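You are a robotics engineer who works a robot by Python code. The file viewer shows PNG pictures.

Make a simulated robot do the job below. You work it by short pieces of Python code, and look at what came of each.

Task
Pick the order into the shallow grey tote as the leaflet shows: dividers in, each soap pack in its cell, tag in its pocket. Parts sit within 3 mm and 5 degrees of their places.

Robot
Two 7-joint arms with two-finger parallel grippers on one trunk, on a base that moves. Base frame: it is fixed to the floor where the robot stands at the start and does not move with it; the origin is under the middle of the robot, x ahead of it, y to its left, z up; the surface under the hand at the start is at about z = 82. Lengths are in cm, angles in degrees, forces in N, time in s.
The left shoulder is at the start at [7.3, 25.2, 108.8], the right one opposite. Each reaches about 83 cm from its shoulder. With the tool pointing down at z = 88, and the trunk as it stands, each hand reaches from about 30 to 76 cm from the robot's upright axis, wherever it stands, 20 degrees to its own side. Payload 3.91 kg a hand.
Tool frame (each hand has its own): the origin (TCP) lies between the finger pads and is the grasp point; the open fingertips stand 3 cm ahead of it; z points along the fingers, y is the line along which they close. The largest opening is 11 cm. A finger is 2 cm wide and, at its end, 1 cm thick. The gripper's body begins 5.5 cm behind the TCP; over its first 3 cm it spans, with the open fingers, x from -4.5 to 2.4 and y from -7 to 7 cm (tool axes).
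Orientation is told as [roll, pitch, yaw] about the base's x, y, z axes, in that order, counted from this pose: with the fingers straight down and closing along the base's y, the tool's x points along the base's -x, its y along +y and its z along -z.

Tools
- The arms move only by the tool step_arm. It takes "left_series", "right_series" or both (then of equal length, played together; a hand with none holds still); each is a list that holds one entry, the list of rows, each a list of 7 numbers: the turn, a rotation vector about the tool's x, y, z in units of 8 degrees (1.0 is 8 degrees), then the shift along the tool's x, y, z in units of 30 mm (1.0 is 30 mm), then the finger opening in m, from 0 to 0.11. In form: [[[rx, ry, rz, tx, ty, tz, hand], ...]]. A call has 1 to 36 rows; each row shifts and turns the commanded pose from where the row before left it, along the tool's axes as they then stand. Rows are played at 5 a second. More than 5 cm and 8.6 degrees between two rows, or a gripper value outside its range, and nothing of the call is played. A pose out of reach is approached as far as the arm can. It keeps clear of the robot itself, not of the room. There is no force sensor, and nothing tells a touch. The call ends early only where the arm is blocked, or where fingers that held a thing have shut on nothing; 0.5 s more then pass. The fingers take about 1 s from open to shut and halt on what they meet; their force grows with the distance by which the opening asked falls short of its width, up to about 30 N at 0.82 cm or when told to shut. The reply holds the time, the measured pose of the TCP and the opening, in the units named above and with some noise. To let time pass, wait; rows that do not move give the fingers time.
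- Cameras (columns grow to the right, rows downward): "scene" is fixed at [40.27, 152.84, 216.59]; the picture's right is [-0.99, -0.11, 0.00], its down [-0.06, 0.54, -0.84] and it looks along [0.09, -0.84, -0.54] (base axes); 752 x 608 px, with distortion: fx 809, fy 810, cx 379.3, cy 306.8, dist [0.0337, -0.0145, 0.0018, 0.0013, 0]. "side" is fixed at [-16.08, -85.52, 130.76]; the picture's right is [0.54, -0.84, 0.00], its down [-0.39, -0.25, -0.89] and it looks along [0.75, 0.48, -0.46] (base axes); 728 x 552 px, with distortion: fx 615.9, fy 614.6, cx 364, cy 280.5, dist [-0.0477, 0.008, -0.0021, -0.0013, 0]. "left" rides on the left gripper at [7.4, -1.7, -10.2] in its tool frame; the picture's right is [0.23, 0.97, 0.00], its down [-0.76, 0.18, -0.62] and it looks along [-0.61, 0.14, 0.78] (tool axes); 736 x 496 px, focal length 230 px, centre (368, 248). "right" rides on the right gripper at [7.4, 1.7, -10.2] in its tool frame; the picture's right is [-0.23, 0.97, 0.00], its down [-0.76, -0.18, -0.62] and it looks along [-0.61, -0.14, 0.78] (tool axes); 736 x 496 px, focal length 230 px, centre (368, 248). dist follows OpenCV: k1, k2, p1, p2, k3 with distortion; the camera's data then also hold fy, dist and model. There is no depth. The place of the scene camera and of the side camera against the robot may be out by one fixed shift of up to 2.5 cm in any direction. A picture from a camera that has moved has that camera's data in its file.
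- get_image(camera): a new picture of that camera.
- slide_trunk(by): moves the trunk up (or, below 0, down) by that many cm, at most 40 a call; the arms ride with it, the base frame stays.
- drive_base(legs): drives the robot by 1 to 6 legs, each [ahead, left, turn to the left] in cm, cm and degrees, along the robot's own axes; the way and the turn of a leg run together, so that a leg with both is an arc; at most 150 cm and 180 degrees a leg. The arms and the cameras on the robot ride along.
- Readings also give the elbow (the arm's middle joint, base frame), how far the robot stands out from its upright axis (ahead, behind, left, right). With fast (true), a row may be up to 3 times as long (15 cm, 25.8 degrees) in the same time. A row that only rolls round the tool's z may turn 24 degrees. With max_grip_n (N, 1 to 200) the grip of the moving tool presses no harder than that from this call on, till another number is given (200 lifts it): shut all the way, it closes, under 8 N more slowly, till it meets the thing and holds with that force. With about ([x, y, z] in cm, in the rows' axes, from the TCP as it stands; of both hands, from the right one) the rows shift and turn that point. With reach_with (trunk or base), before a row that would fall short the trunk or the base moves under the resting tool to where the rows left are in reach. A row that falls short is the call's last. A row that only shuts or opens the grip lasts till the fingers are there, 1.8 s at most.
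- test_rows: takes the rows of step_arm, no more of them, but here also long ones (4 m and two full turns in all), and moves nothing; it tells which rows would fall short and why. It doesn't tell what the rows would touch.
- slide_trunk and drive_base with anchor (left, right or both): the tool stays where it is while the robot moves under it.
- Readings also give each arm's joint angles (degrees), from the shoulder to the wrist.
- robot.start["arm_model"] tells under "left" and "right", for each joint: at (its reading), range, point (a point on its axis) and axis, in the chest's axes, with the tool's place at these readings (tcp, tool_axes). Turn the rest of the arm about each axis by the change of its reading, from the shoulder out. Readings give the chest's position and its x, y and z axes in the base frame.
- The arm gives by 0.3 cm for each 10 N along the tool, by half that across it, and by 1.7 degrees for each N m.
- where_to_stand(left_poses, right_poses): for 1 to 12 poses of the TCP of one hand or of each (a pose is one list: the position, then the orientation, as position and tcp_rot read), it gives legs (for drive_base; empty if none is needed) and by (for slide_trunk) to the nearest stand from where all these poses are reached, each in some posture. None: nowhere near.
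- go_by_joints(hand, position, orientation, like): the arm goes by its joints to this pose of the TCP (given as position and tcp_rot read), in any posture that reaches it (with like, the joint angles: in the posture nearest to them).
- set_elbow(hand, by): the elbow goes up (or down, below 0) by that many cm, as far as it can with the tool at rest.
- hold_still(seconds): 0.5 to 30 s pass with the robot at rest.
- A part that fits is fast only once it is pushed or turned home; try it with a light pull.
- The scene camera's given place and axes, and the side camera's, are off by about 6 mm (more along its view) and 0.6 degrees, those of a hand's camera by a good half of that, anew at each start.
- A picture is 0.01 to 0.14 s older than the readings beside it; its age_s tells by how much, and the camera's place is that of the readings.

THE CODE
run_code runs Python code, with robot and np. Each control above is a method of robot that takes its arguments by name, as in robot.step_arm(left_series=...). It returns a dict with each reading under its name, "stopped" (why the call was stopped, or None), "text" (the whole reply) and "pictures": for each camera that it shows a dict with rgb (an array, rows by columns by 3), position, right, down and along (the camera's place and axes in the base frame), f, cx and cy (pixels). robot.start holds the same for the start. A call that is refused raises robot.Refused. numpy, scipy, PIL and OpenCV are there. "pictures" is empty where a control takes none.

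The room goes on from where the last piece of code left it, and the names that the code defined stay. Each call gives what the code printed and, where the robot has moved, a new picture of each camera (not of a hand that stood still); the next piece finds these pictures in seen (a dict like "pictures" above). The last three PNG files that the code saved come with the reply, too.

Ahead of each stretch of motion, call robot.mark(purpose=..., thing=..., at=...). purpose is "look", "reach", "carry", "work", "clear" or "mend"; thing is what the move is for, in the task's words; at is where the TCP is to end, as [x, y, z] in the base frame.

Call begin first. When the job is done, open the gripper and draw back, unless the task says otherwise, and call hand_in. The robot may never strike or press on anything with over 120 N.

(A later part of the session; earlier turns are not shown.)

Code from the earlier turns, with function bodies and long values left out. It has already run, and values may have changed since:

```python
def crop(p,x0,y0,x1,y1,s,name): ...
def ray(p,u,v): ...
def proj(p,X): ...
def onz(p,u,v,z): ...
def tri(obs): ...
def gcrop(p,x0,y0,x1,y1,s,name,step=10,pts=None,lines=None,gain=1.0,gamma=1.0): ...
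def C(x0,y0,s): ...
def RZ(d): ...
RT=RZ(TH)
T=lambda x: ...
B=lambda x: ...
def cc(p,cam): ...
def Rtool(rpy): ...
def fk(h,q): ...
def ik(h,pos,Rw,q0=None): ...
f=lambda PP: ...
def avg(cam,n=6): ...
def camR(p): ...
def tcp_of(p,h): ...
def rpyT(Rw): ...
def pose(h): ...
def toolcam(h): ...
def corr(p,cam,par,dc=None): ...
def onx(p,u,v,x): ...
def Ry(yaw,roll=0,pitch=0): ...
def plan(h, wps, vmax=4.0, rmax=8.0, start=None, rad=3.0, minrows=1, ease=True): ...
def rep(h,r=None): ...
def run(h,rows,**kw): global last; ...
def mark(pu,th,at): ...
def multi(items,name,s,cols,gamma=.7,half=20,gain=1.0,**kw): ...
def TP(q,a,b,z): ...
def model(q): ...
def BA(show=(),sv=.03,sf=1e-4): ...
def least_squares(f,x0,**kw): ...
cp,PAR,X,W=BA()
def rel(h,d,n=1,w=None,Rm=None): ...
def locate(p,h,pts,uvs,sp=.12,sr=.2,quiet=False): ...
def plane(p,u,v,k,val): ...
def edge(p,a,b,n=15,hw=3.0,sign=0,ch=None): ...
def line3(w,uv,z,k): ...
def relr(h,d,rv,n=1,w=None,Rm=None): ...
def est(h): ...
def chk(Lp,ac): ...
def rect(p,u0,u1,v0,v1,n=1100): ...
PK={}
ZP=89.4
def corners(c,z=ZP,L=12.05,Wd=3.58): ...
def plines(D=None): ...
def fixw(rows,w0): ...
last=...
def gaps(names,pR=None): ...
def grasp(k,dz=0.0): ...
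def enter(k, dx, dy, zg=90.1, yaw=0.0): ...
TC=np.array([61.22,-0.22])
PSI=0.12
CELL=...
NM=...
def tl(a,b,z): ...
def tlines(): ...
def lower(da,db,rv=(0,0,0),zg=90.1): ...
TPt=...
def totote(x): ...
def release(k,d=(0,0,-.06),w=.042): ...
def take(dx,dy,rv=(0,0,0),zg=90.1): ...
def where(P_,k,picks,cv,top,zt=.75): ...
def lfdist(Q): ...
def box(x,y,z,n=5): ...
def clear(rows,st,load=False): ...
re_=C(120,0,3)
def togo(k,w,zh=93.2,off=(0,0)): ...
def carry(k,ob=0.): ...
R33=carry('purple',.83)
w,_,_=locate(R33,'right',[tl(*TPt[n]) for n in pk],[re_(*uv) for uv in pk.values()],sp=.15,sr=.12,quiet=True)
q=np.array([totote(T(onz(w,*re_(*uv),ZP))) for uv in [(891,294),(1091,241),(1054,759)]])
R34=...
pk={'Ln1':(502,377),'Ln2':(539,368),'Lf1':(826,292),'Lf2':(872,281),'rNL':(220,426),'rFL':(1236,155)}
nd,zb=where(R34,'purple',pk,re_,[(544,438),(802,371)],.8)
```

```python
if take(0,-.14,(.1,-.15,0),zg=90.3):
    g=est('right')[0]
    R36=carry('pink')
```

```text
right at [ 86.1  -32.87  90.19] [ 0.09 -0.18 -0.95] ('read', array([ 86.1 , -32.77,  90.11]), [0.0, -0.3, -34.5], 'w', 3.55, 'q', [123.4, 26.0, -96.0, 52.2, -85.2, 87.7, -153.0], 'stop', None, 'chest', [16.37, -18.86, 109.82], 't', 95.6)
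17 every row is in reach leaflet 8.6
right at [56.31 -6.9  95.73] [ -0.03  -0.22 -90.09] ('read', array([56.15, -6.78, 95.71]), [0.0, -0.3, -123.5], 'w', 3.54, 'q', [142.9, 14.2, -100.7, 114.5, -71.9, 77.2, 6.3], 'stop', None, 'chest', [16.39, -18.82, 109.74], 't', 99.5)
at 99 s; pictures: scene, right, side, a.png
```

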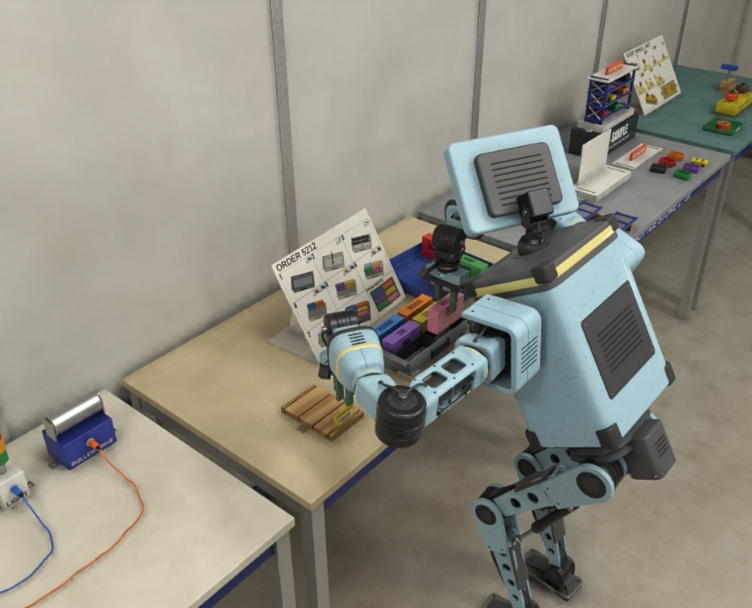

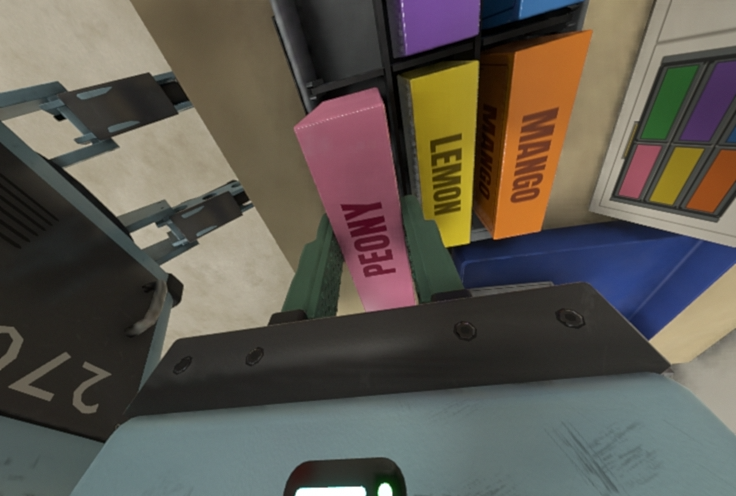

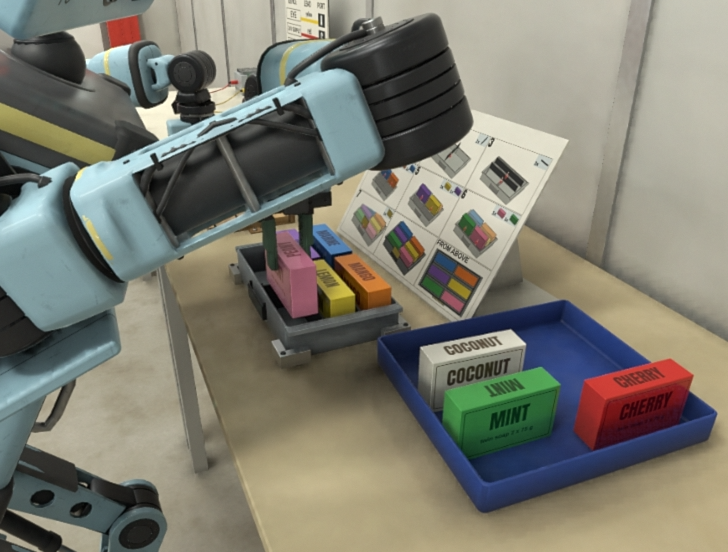

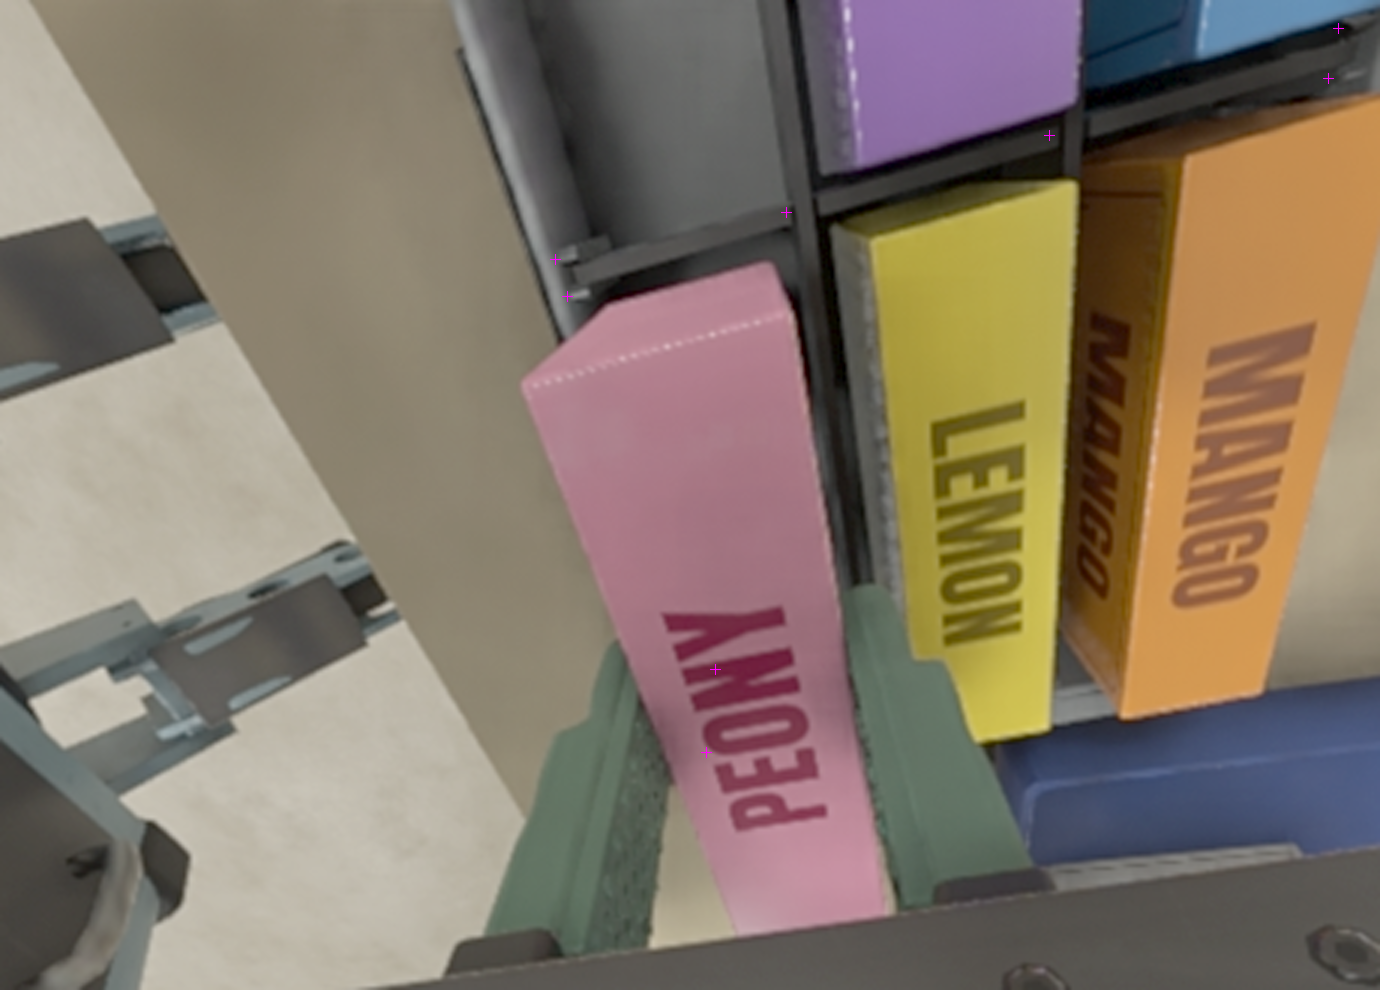

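```python
pk={'N+':(569,257),'N-':(579,295),'xN':(803,210),'xF':(1074,131),'F-':(1352,75)}
nd,zb=where(R36,'pink',pk,re_,[(521,386),(794,310)],.75)
w,_,_=locate(R36,'right',[tl(*TPt[n]) for n in pk],[re_(*uv) for uv in pk.values()],sp=.15,sr=.12,quiet=True)
q=np.array([totote(T(onz(w,*re_(*uv),ZP))) for uv in [(866,239),(1078,180),(1051,730),(1180,156),(1262,693),(1121,719),(857,171),(1078,103)]]); print(q)
if np.abs(nd).max()<.5 and q[0,0]>-2.0:
    lower(nd[0]-.03,nd[1]+.05,zg=90.17)
    R37=avg('right',4)
    gcrop(cc(R37,'right'),200,0,660,330,3,'a.png',step=0,gamma=.6)
```

```text
located [55.97 -6.87 95.55] [ -0.04  -0.22 -90.04] res [-0.1, 0.1, 0.5, -0.2, -0.1, -0.1, -1.2, 0.4, 0.4, -0.2]
in hand [[ 5.92 -1.81  0.75]
 [ 5.96  1.81  0.75]]
pink centre [-5.26 -6.69 91.25] needs [-0.06  0.03] bottom 87.7
[[ -1.81  -0.58  89.4 ]
 [  1.83  -0.58  89.4 ]
 [  1.9  -12.79  89.4 ]
 [  3.48  -0.64  89.4 ]
 [  7.33 -12.76  89.4 ]
 [  3.75 -12.82  89.4 ]
 [ -1.85   0.39  89.4 ]
 [  1.76   0.43  89.4 ]]
right at [56.17 -6.8  90.04] [ -0.05  -0.22 -89.97] ('read', array([56.  , -6.88, 90.2 ]), [-0.1, -0.3, -123.5], 'w', 3.57, 'q', [137.7, 12.8, -105.4, 115.6, -79.1, 73.1, 8.9], 'stop', None, 'chest', [16.36, -18.84, 109.76], 't', 100.9)
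at 101 s; pictures: scene, right, side, a.png
```

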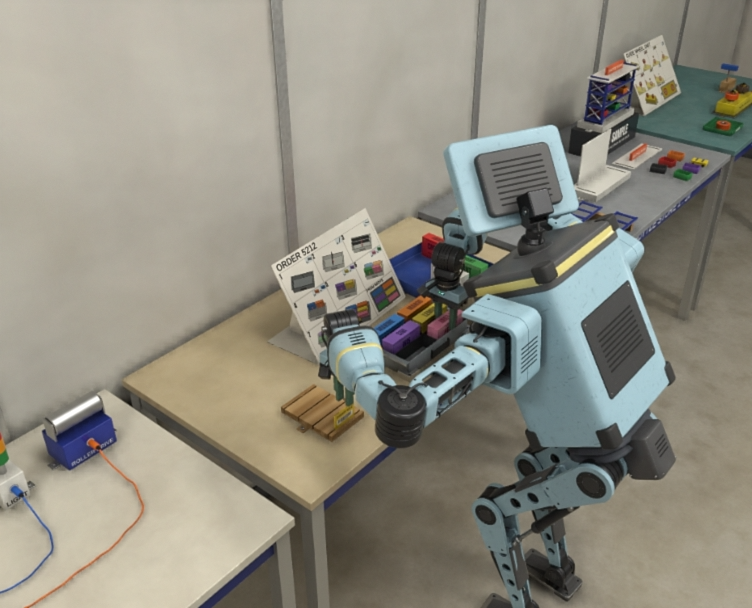

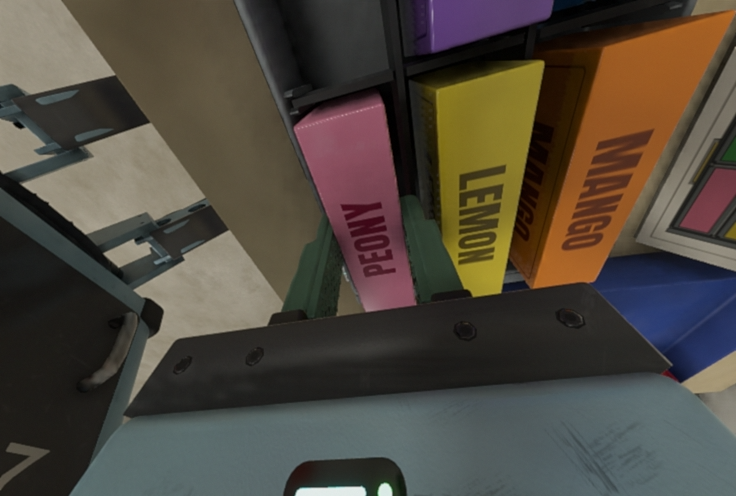

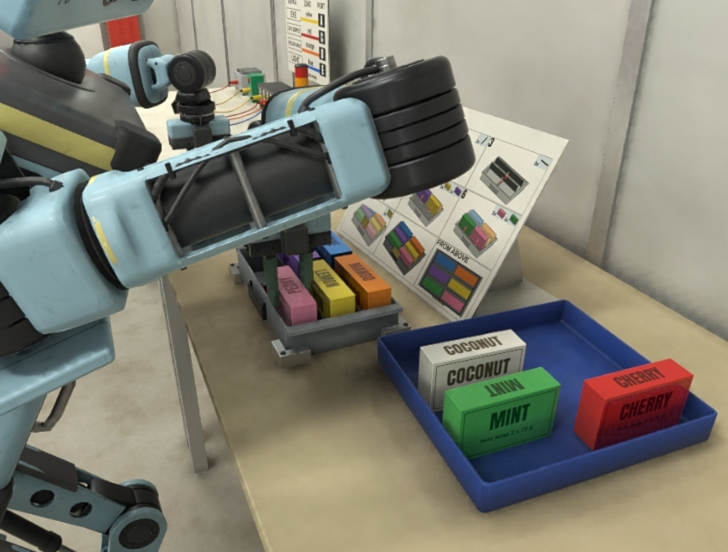

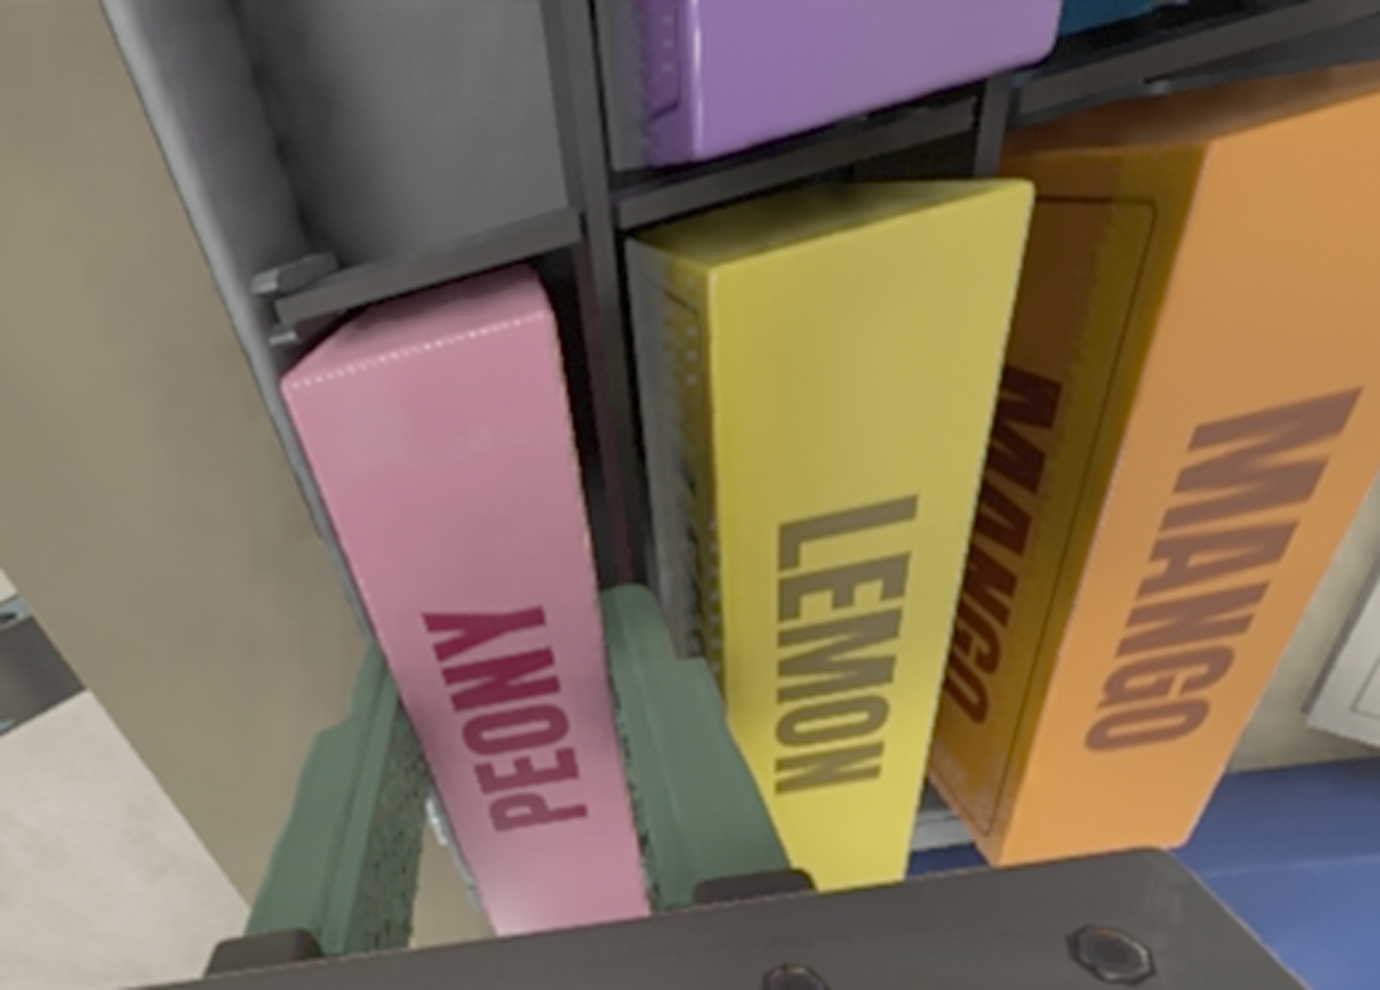

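```python
rg=C(200,0,3)
pk={'N+':(265,288),'N-':(284,339),'xN':(599,220),'xF':(993,110)}
nd,zb=where(R37,'pink',pk,rg,[(281,386),(554,310)],.75)
if np.abs(nd).max()<.2 and zb<82.45:
    release('pink',(nd[0]*.7,(nd[1]+.06)*.7,0.0),.0425)
    R38=togo('green',.05); gaps(['white','green'])
```

```text
located [55.84 -6.79 89.99] [ -0.07  -0.22 -89.95] res [0.1, -0.1, 0.1, -0.1, -0.2, 0.4, 0.1, -0.2]
in hand [[ 5.92 -1.81  0.75]
 [ 5.96  1.81  0.75]]
pink centre [-5.4  -6.62 85.69] needs [ 0.08 -0.04] bottom 82.14
right at [56.23 -6.83 90.18] [ -0.25  -0.06 -90.07] ('read', array([56.06, -6.87, 90.2 ]), [-0.3, -0.3, -123.6], 'w', 4.22, 'q', [137.6, 12.9, -105.3, 115.5, -79.1, 73.1, 8.7], 'stop', None, 'chest', [16.38, -18.85, 109.75], 't', 101.6)
17 every row is in reach leaflet 15.83
right at [ 69.83 -38.08  93.29] [ 0.15 -0.14 -2.73] ('read', array([ 69.62, -38.17,  93.29]), [0.0, -0.2, -36.3], 'w', 5.06, 'q', [135.0, 56.9, -102.6, 103.6, -82.7, 87.5, -131.5], 'stop', None, 'chest', [16.43, -18.78, 109.62], 't', 105.4)
white L [9.89, 9.97] R [6.31, 6.38] xc -1.0
green L [1.64, 1.64] R [-1.94, -1.94] xc 0.11
at 105 s; pictures: scene, right, side, a.png
```

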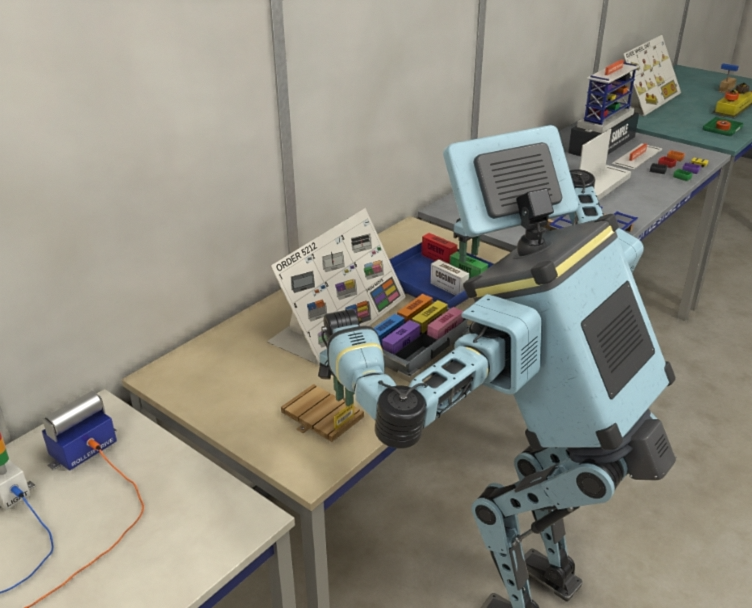

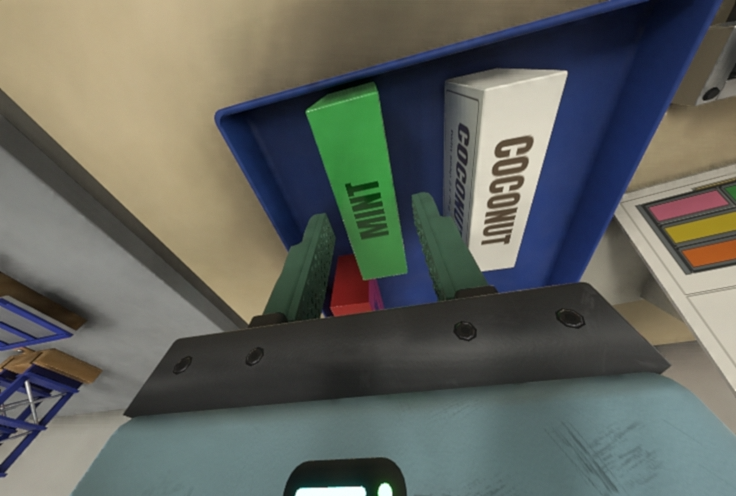

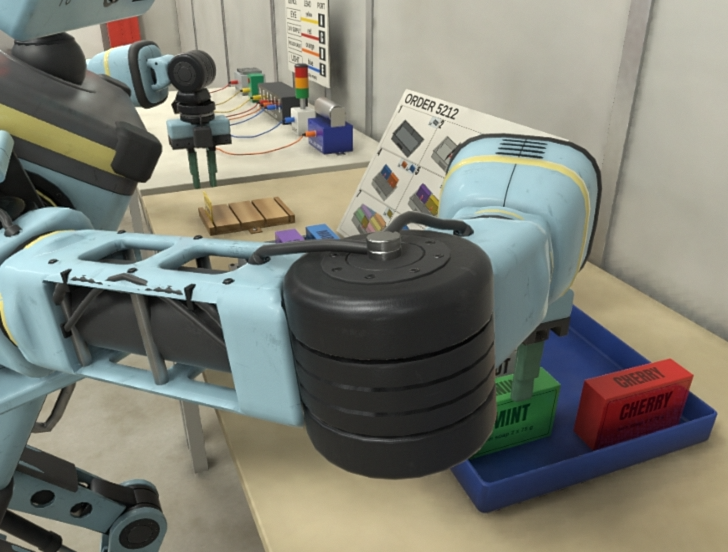

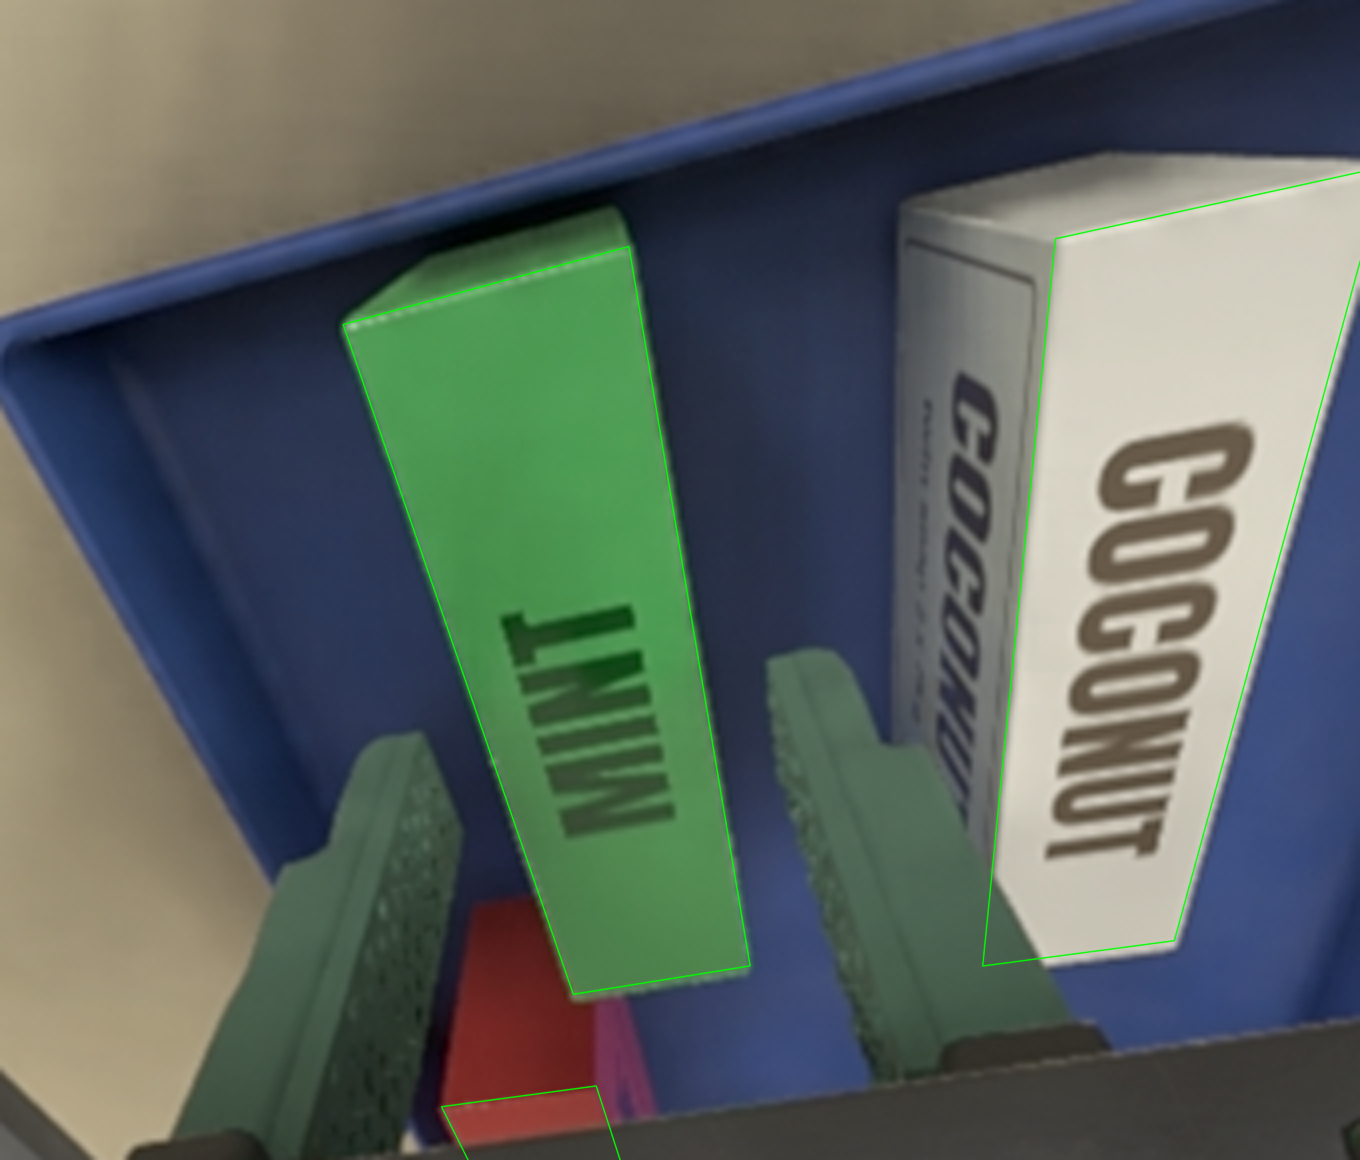

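```python
if take(-.03,-.14,zg=90.25):
    g=est('right')[0]
    R39=carry('green')
```

```text
right at [ 69.59 -38.08  90.12] [ 0.15 -0.19 -2.88] ('read', array([ 69.64, -38.28,  90.2 ]), [0.1, -0.2, -36.4], 'w', 3.55, 'q', [131.6, 57.3, -103.4, 104.1, -85.4, 84.3, -131.2], 'stop', None, 'chest', [16.43, -18.77, 109.62], 't', 107.9)
18 every row is in reach leaflet 13.52
right at [56.16  6.32 95.48] [  0.04  -0.25 -89.67] ('read', array([55.92,  6.18, 95.53]), [-0.1, -0.5, -123.3], 'w', 3.55, 'q', [145.6, -9.0, -102.9, 91.7, -64.7, 74.2, 4.0], 'stop', None, 'chest', [16.42, -18.79, 109.84], 't', 111.9)
at 112 s; pictures: scene, right, side, a.png
```

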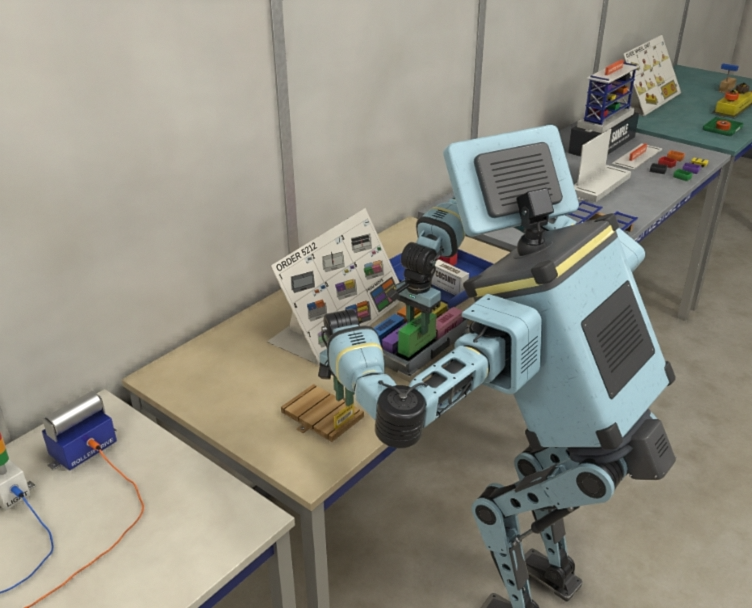

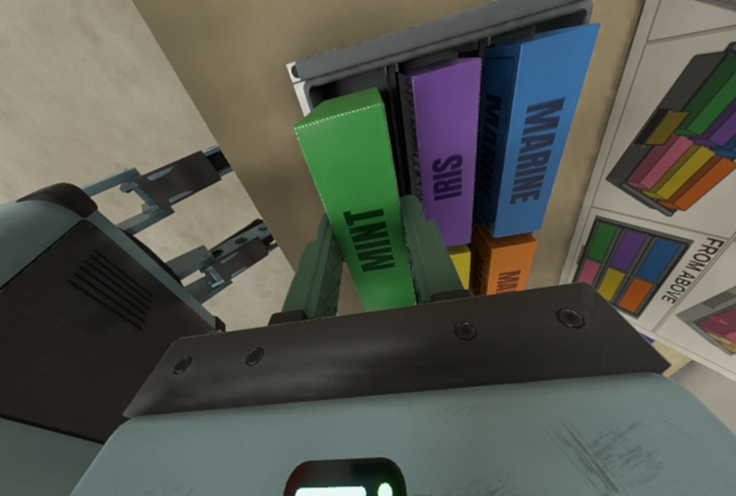

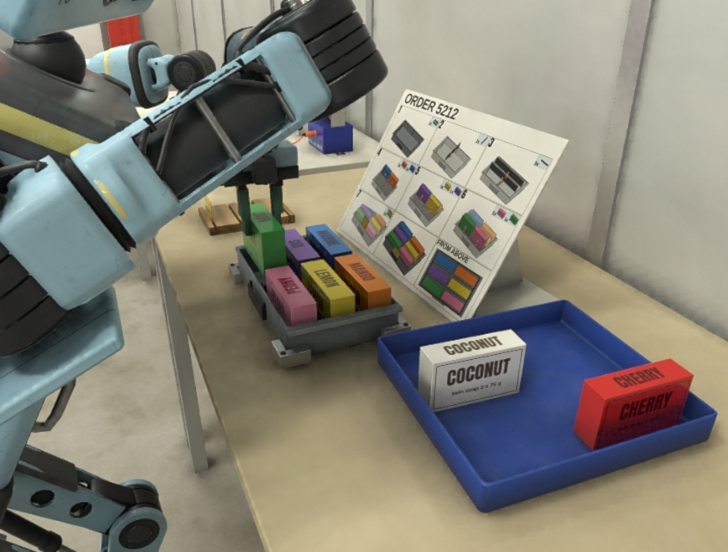

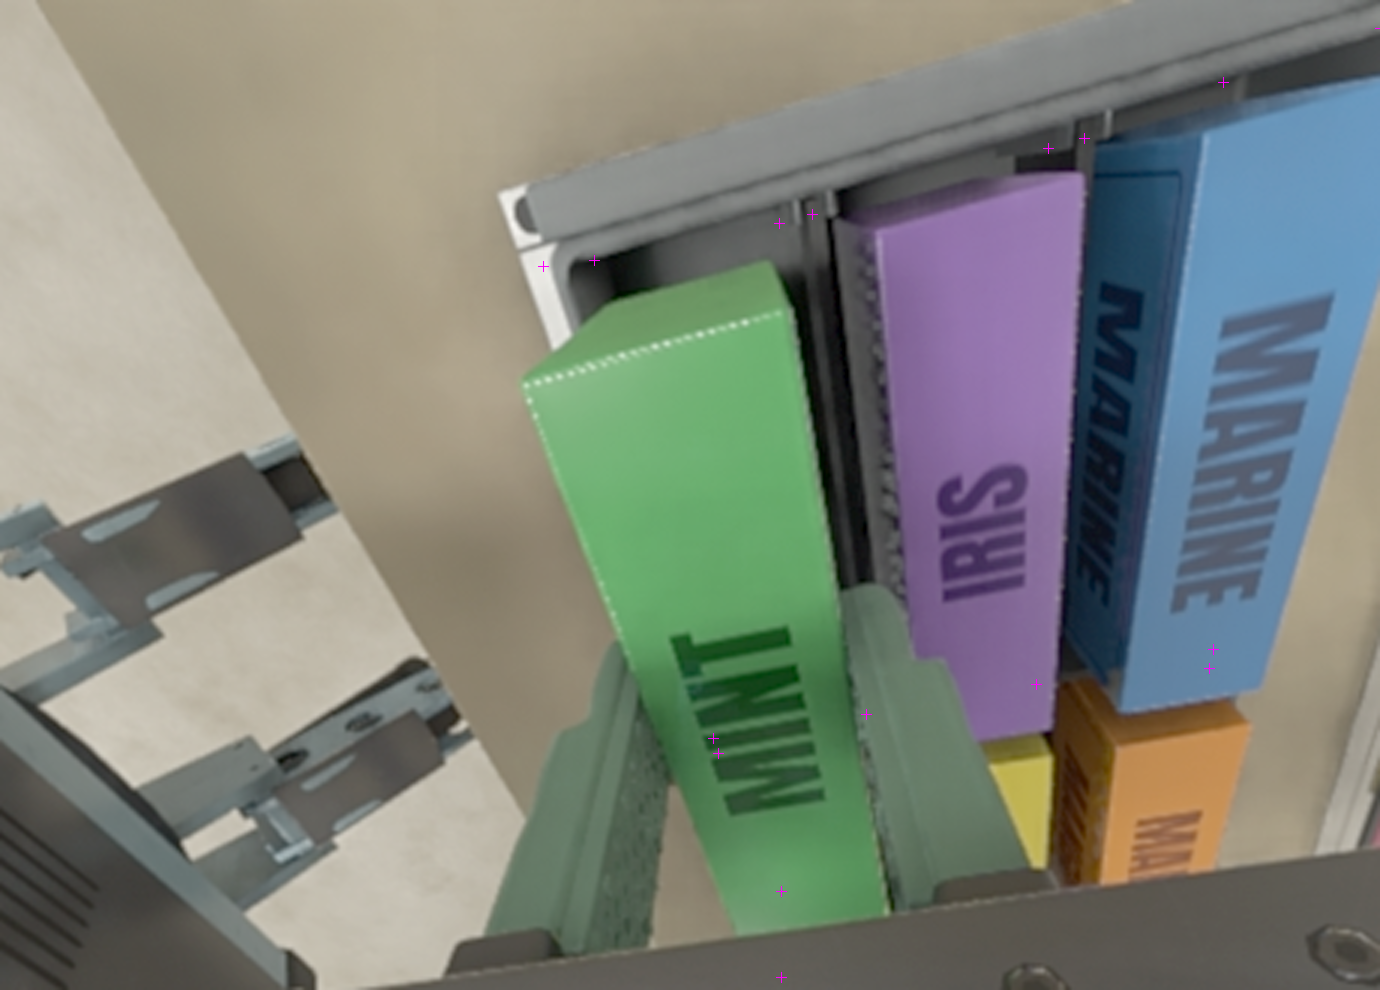

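```python
pk={'Ln1':(797,212),'Ln2':(831,203),'Lf1':(1071,135),'Lf2':(1109,124),'rNL':(562,255)}
nd,zb=where(R39,'green',pk,re_,[(521,386),(793,309)],.75)
w,_,_=locate(R39,'right',[tl(*TPt[n]) for n in pk],[re_(*uv) for uv in pk.values()],sp=.15,sr=.12,quiet=True)
q=np.array([totote(T(onz(w,*re_(*uv),ZP))) for uv in [(874,234),(1085,172),(1054,730),(1198,135),(1261,689),(1121,712)]]); print(q)
if np.abs(nd).max()<.55 and q[0,0]>-2.0:
    lower(nd[0],nd[1]+.06,(0,.2,0),zg=90.22)
    R40=avg('right',4)
    gcrop(cc(R40,'right'),200,0,660,330,3,'a.png',step=0,gamma=.6)
```

```text
located [55.75  6.22 95.5 ] [ -0.06  -0.27 -89.72] res [0.6, -0.1, 0.3, -0.2, 0.0, -0.0, -0.4, 0.2, -0.7, 0.2]
in hand [[ 5.92 -1.81  0.75]
 [ 5.97  1.8   0.75]]
green centre [-5.46  6.4  91.2 ] needs [0.14 0.26] bottom 87.65
[[-1.91 12.57 89.4 ]
 [ 1.68 12.63 89.4 ]
 [ 1.79  0.37 89.4 ]
 [ 3.46 12.71 89.4 ]
 [ 7.07  0.58 89.4 ]
 [ 3.54  0.61 89.4 ]]
right at [56.19  6.69 90.32] [ -0.03  -0.25 -89.67] ('read', array([56.18,  6.58, 90.3 ]), [-0.1, -0.5, -123.3], 'w', 3.55, 'q', [136.1, -9.8, -102.9, 91.5, -74.5, 74.9, 7.3], 'stop', None, 'chest', [16.42, -18.8, 109.81], 't', 113.4)
at 113 s; pictures: scene, right, side, a.png
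```

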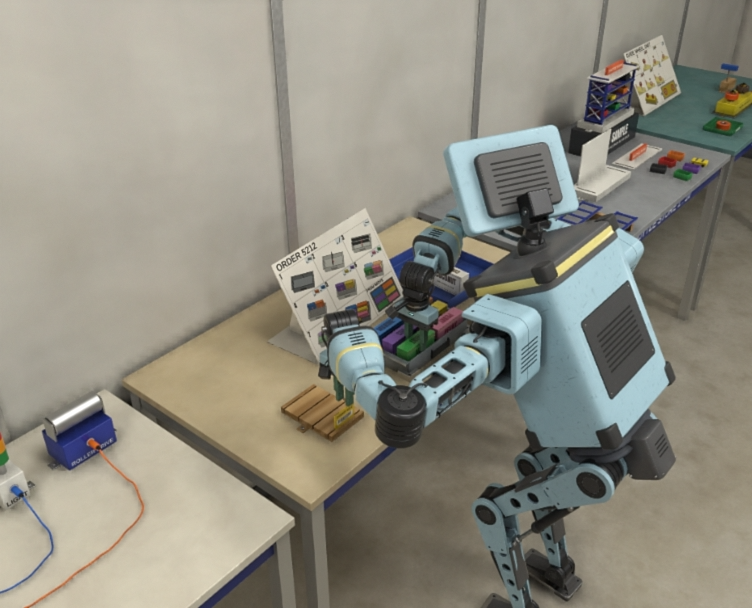

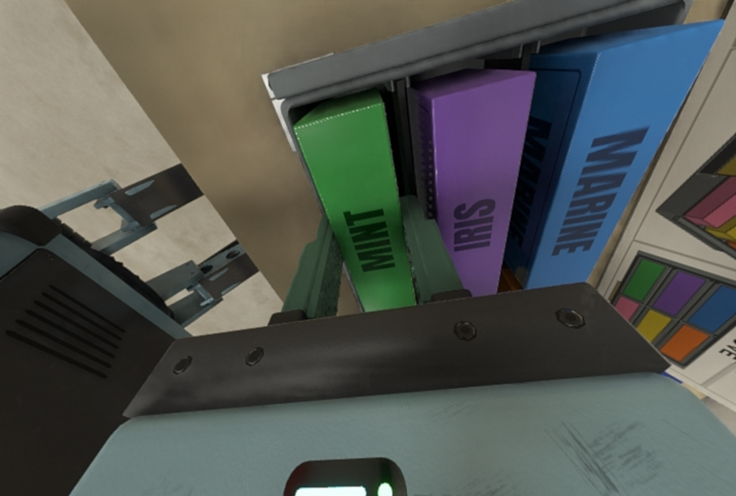

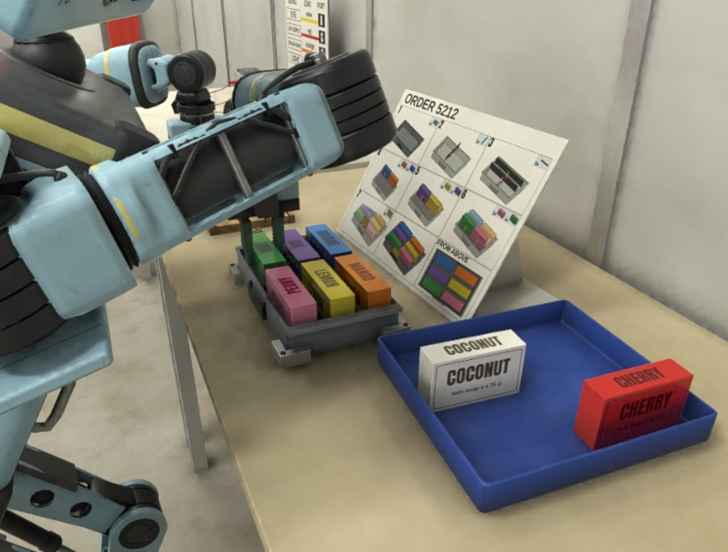

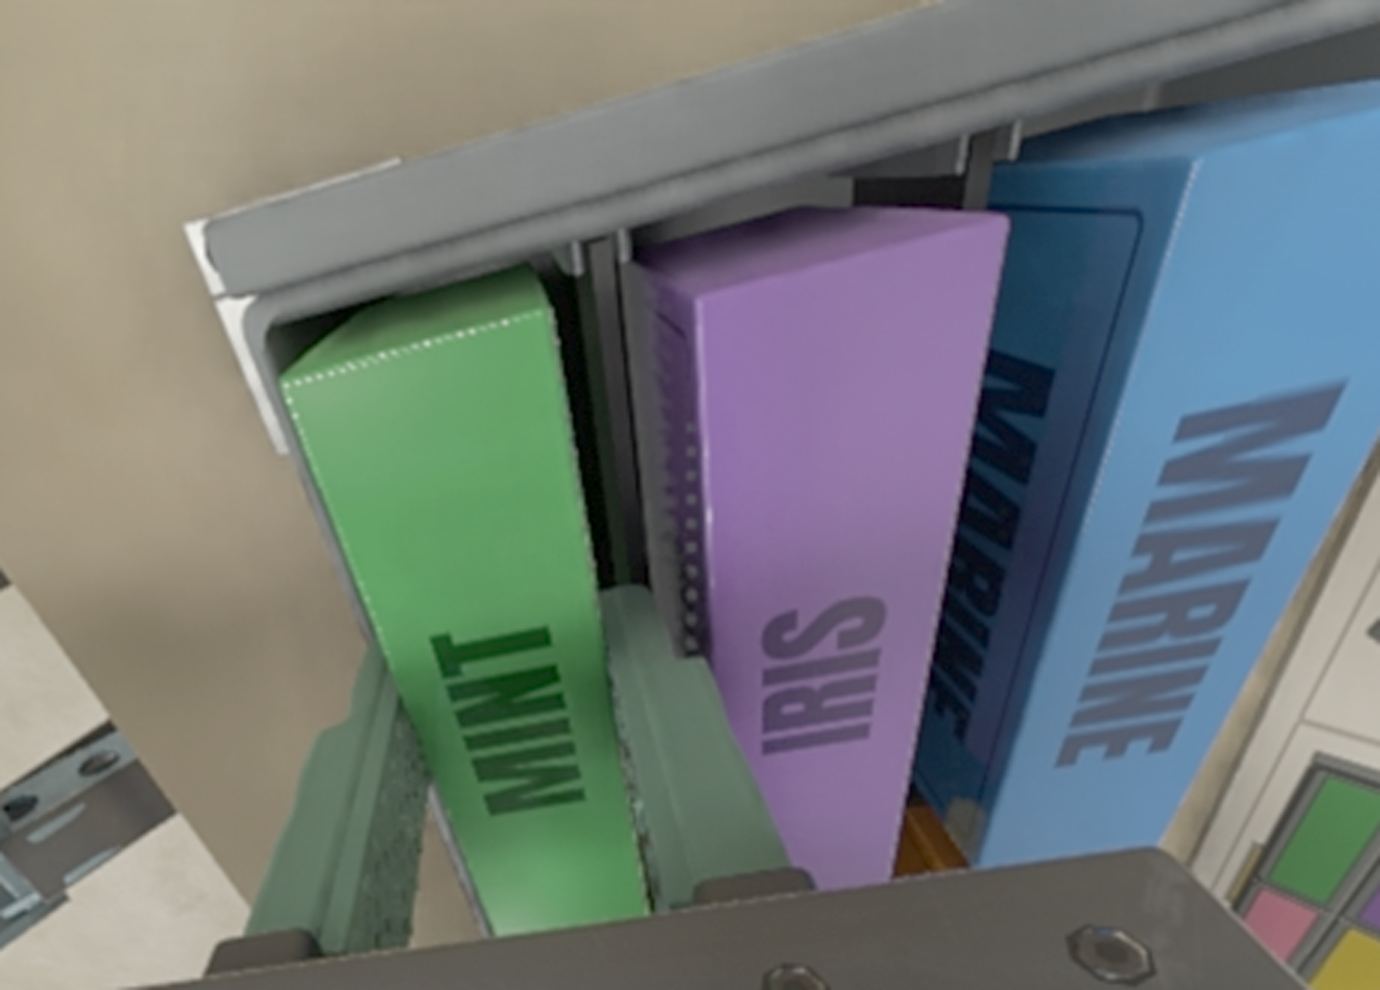

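```python
pk={'Ln1':(576,259),'Ln2':(624,246),'Lf1':(962,153),'Lf2':(1015,139),'rNL':(258,313)}
nd,zb=where(R40,'green',pk,rg,[(281,386),(553,309)],.75)
w,_,_=locate(R40,'right',[tl(*TPt[n]) for n in pk],[rg(*uv) for uv in pk.values()],sp=.15,sr=.12,quiet=True)
print(np.array([totote(T(onz(w,*rg(*uv),ZP))) for uv in [(694,298),(1010,212),(1193,159)]]))
if np.abs(nd+[0,.05]).max()<.22 and zb<82.5:
    release('green',(nd[0]*.7,(nd[1]+.05)*.7,min(0,82.28-zb)),.0425)
    p,Rm=est('right'); tg=[57,-22,107]; mark('clear',NM['green'],tg)
    rows=rel('right',[0,0,.7],1,None,Rm)+rel('right',[0,0,2.3],2,None,Rm)+plan('right',[([p[0],p[1],96],Rm,None),(tg,Ry(5),None)],rad=2.2,start=(p+[0,0,3],Rm))
    tt=robot.test_rows(right_series=[rows]); print(tt['text'],clear(rows,(p,Rm)))
    if 'every row' in tt['text']:
        run('right',rows); R41=avg('right',8); L41=avg('left',6); S41=avg('side',6); C41=avg('scene',6); rep('left',last)
        nom=[]
        for k,(a,b) in CELL.items():
            q=[tl(a+sa*1.79,b+sb*6.07,ZP) for sa,sb in ((-1,-1),(-1,1),(1,1),(1,-1))]; nom+=[(q[i],q[(i+1)%4]) for i in range(4)]
        gcrop(cc(R41,'right'),386,0,736,250,4,'a.png',step=0,gamma=.7)
        gcrop(cc(L41,'left'),330,70,530,260,6,'b.png',step=10,gamma=.7,pts=np.array(list(X.values())))
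```

```text
located [55.83  6.66 90.29] [ -0.17  -0.25 -89.72] res [1.2, -0.6, 0.3, -0.4, -0.2, 0.2, -0.2, 0.1, -0.9, 0.6]
in hand [[ 5.92 -1.81  0.75]
 [ 5.97  1.8   0.75]]
green centre [-5.38  6.83 85.99] needs [ 0.06 -0.17] bottom 82.44
[[-1.89 12.58 89.4 ]
 [ 1.69 12.63 89.4 ]
 [ 3.56 12.68 89.4 ]]
right at [56.28  6.52 90.03] [ -0.05  -0.18 -89.69] ('read', array([56.1 ,  6.39, 90.15]), [-0.2, -0.3, -123.3], 'w', 4.28, 'q', [135.9, -9.5, -103.0, 91.8, -74.6, 74.8, 7.2], 'stop', None, 'chest', [16.42, -18.8, 109.81], 't', 114.6)
every row is in reach 17.22
right at [ 56.99 -21.93 106.91] [0.39 0.06 5.11] ('read', array([ 56.97, -22.07, 107.06]), [0.5, 0.1, -28.5], 'w', 4.28, 'q', [139.1, 41.0, -77.7, 120.8, -64.9, 102.6, -100.8], 'stop', None, 'chest', [16.43, -18.8, 109.8], 't', 118.8)
left at [53.07 38.71 93.11] [ -0.21  -0.02 -89.93] ('read', array([53.19, 38.61, 93.02]), [-0.2, -0.1, -123.5], 'w', 2.05, 'q', [115.8, 95.5, -78.9, 126.8, 94.4, -94.9, -58.5], 'stop', None, 'chest', [16.43, -18.8, 109.8], 't', 118.8)
at 119 s; pictures: scene, right, side, a.png, b.png
```

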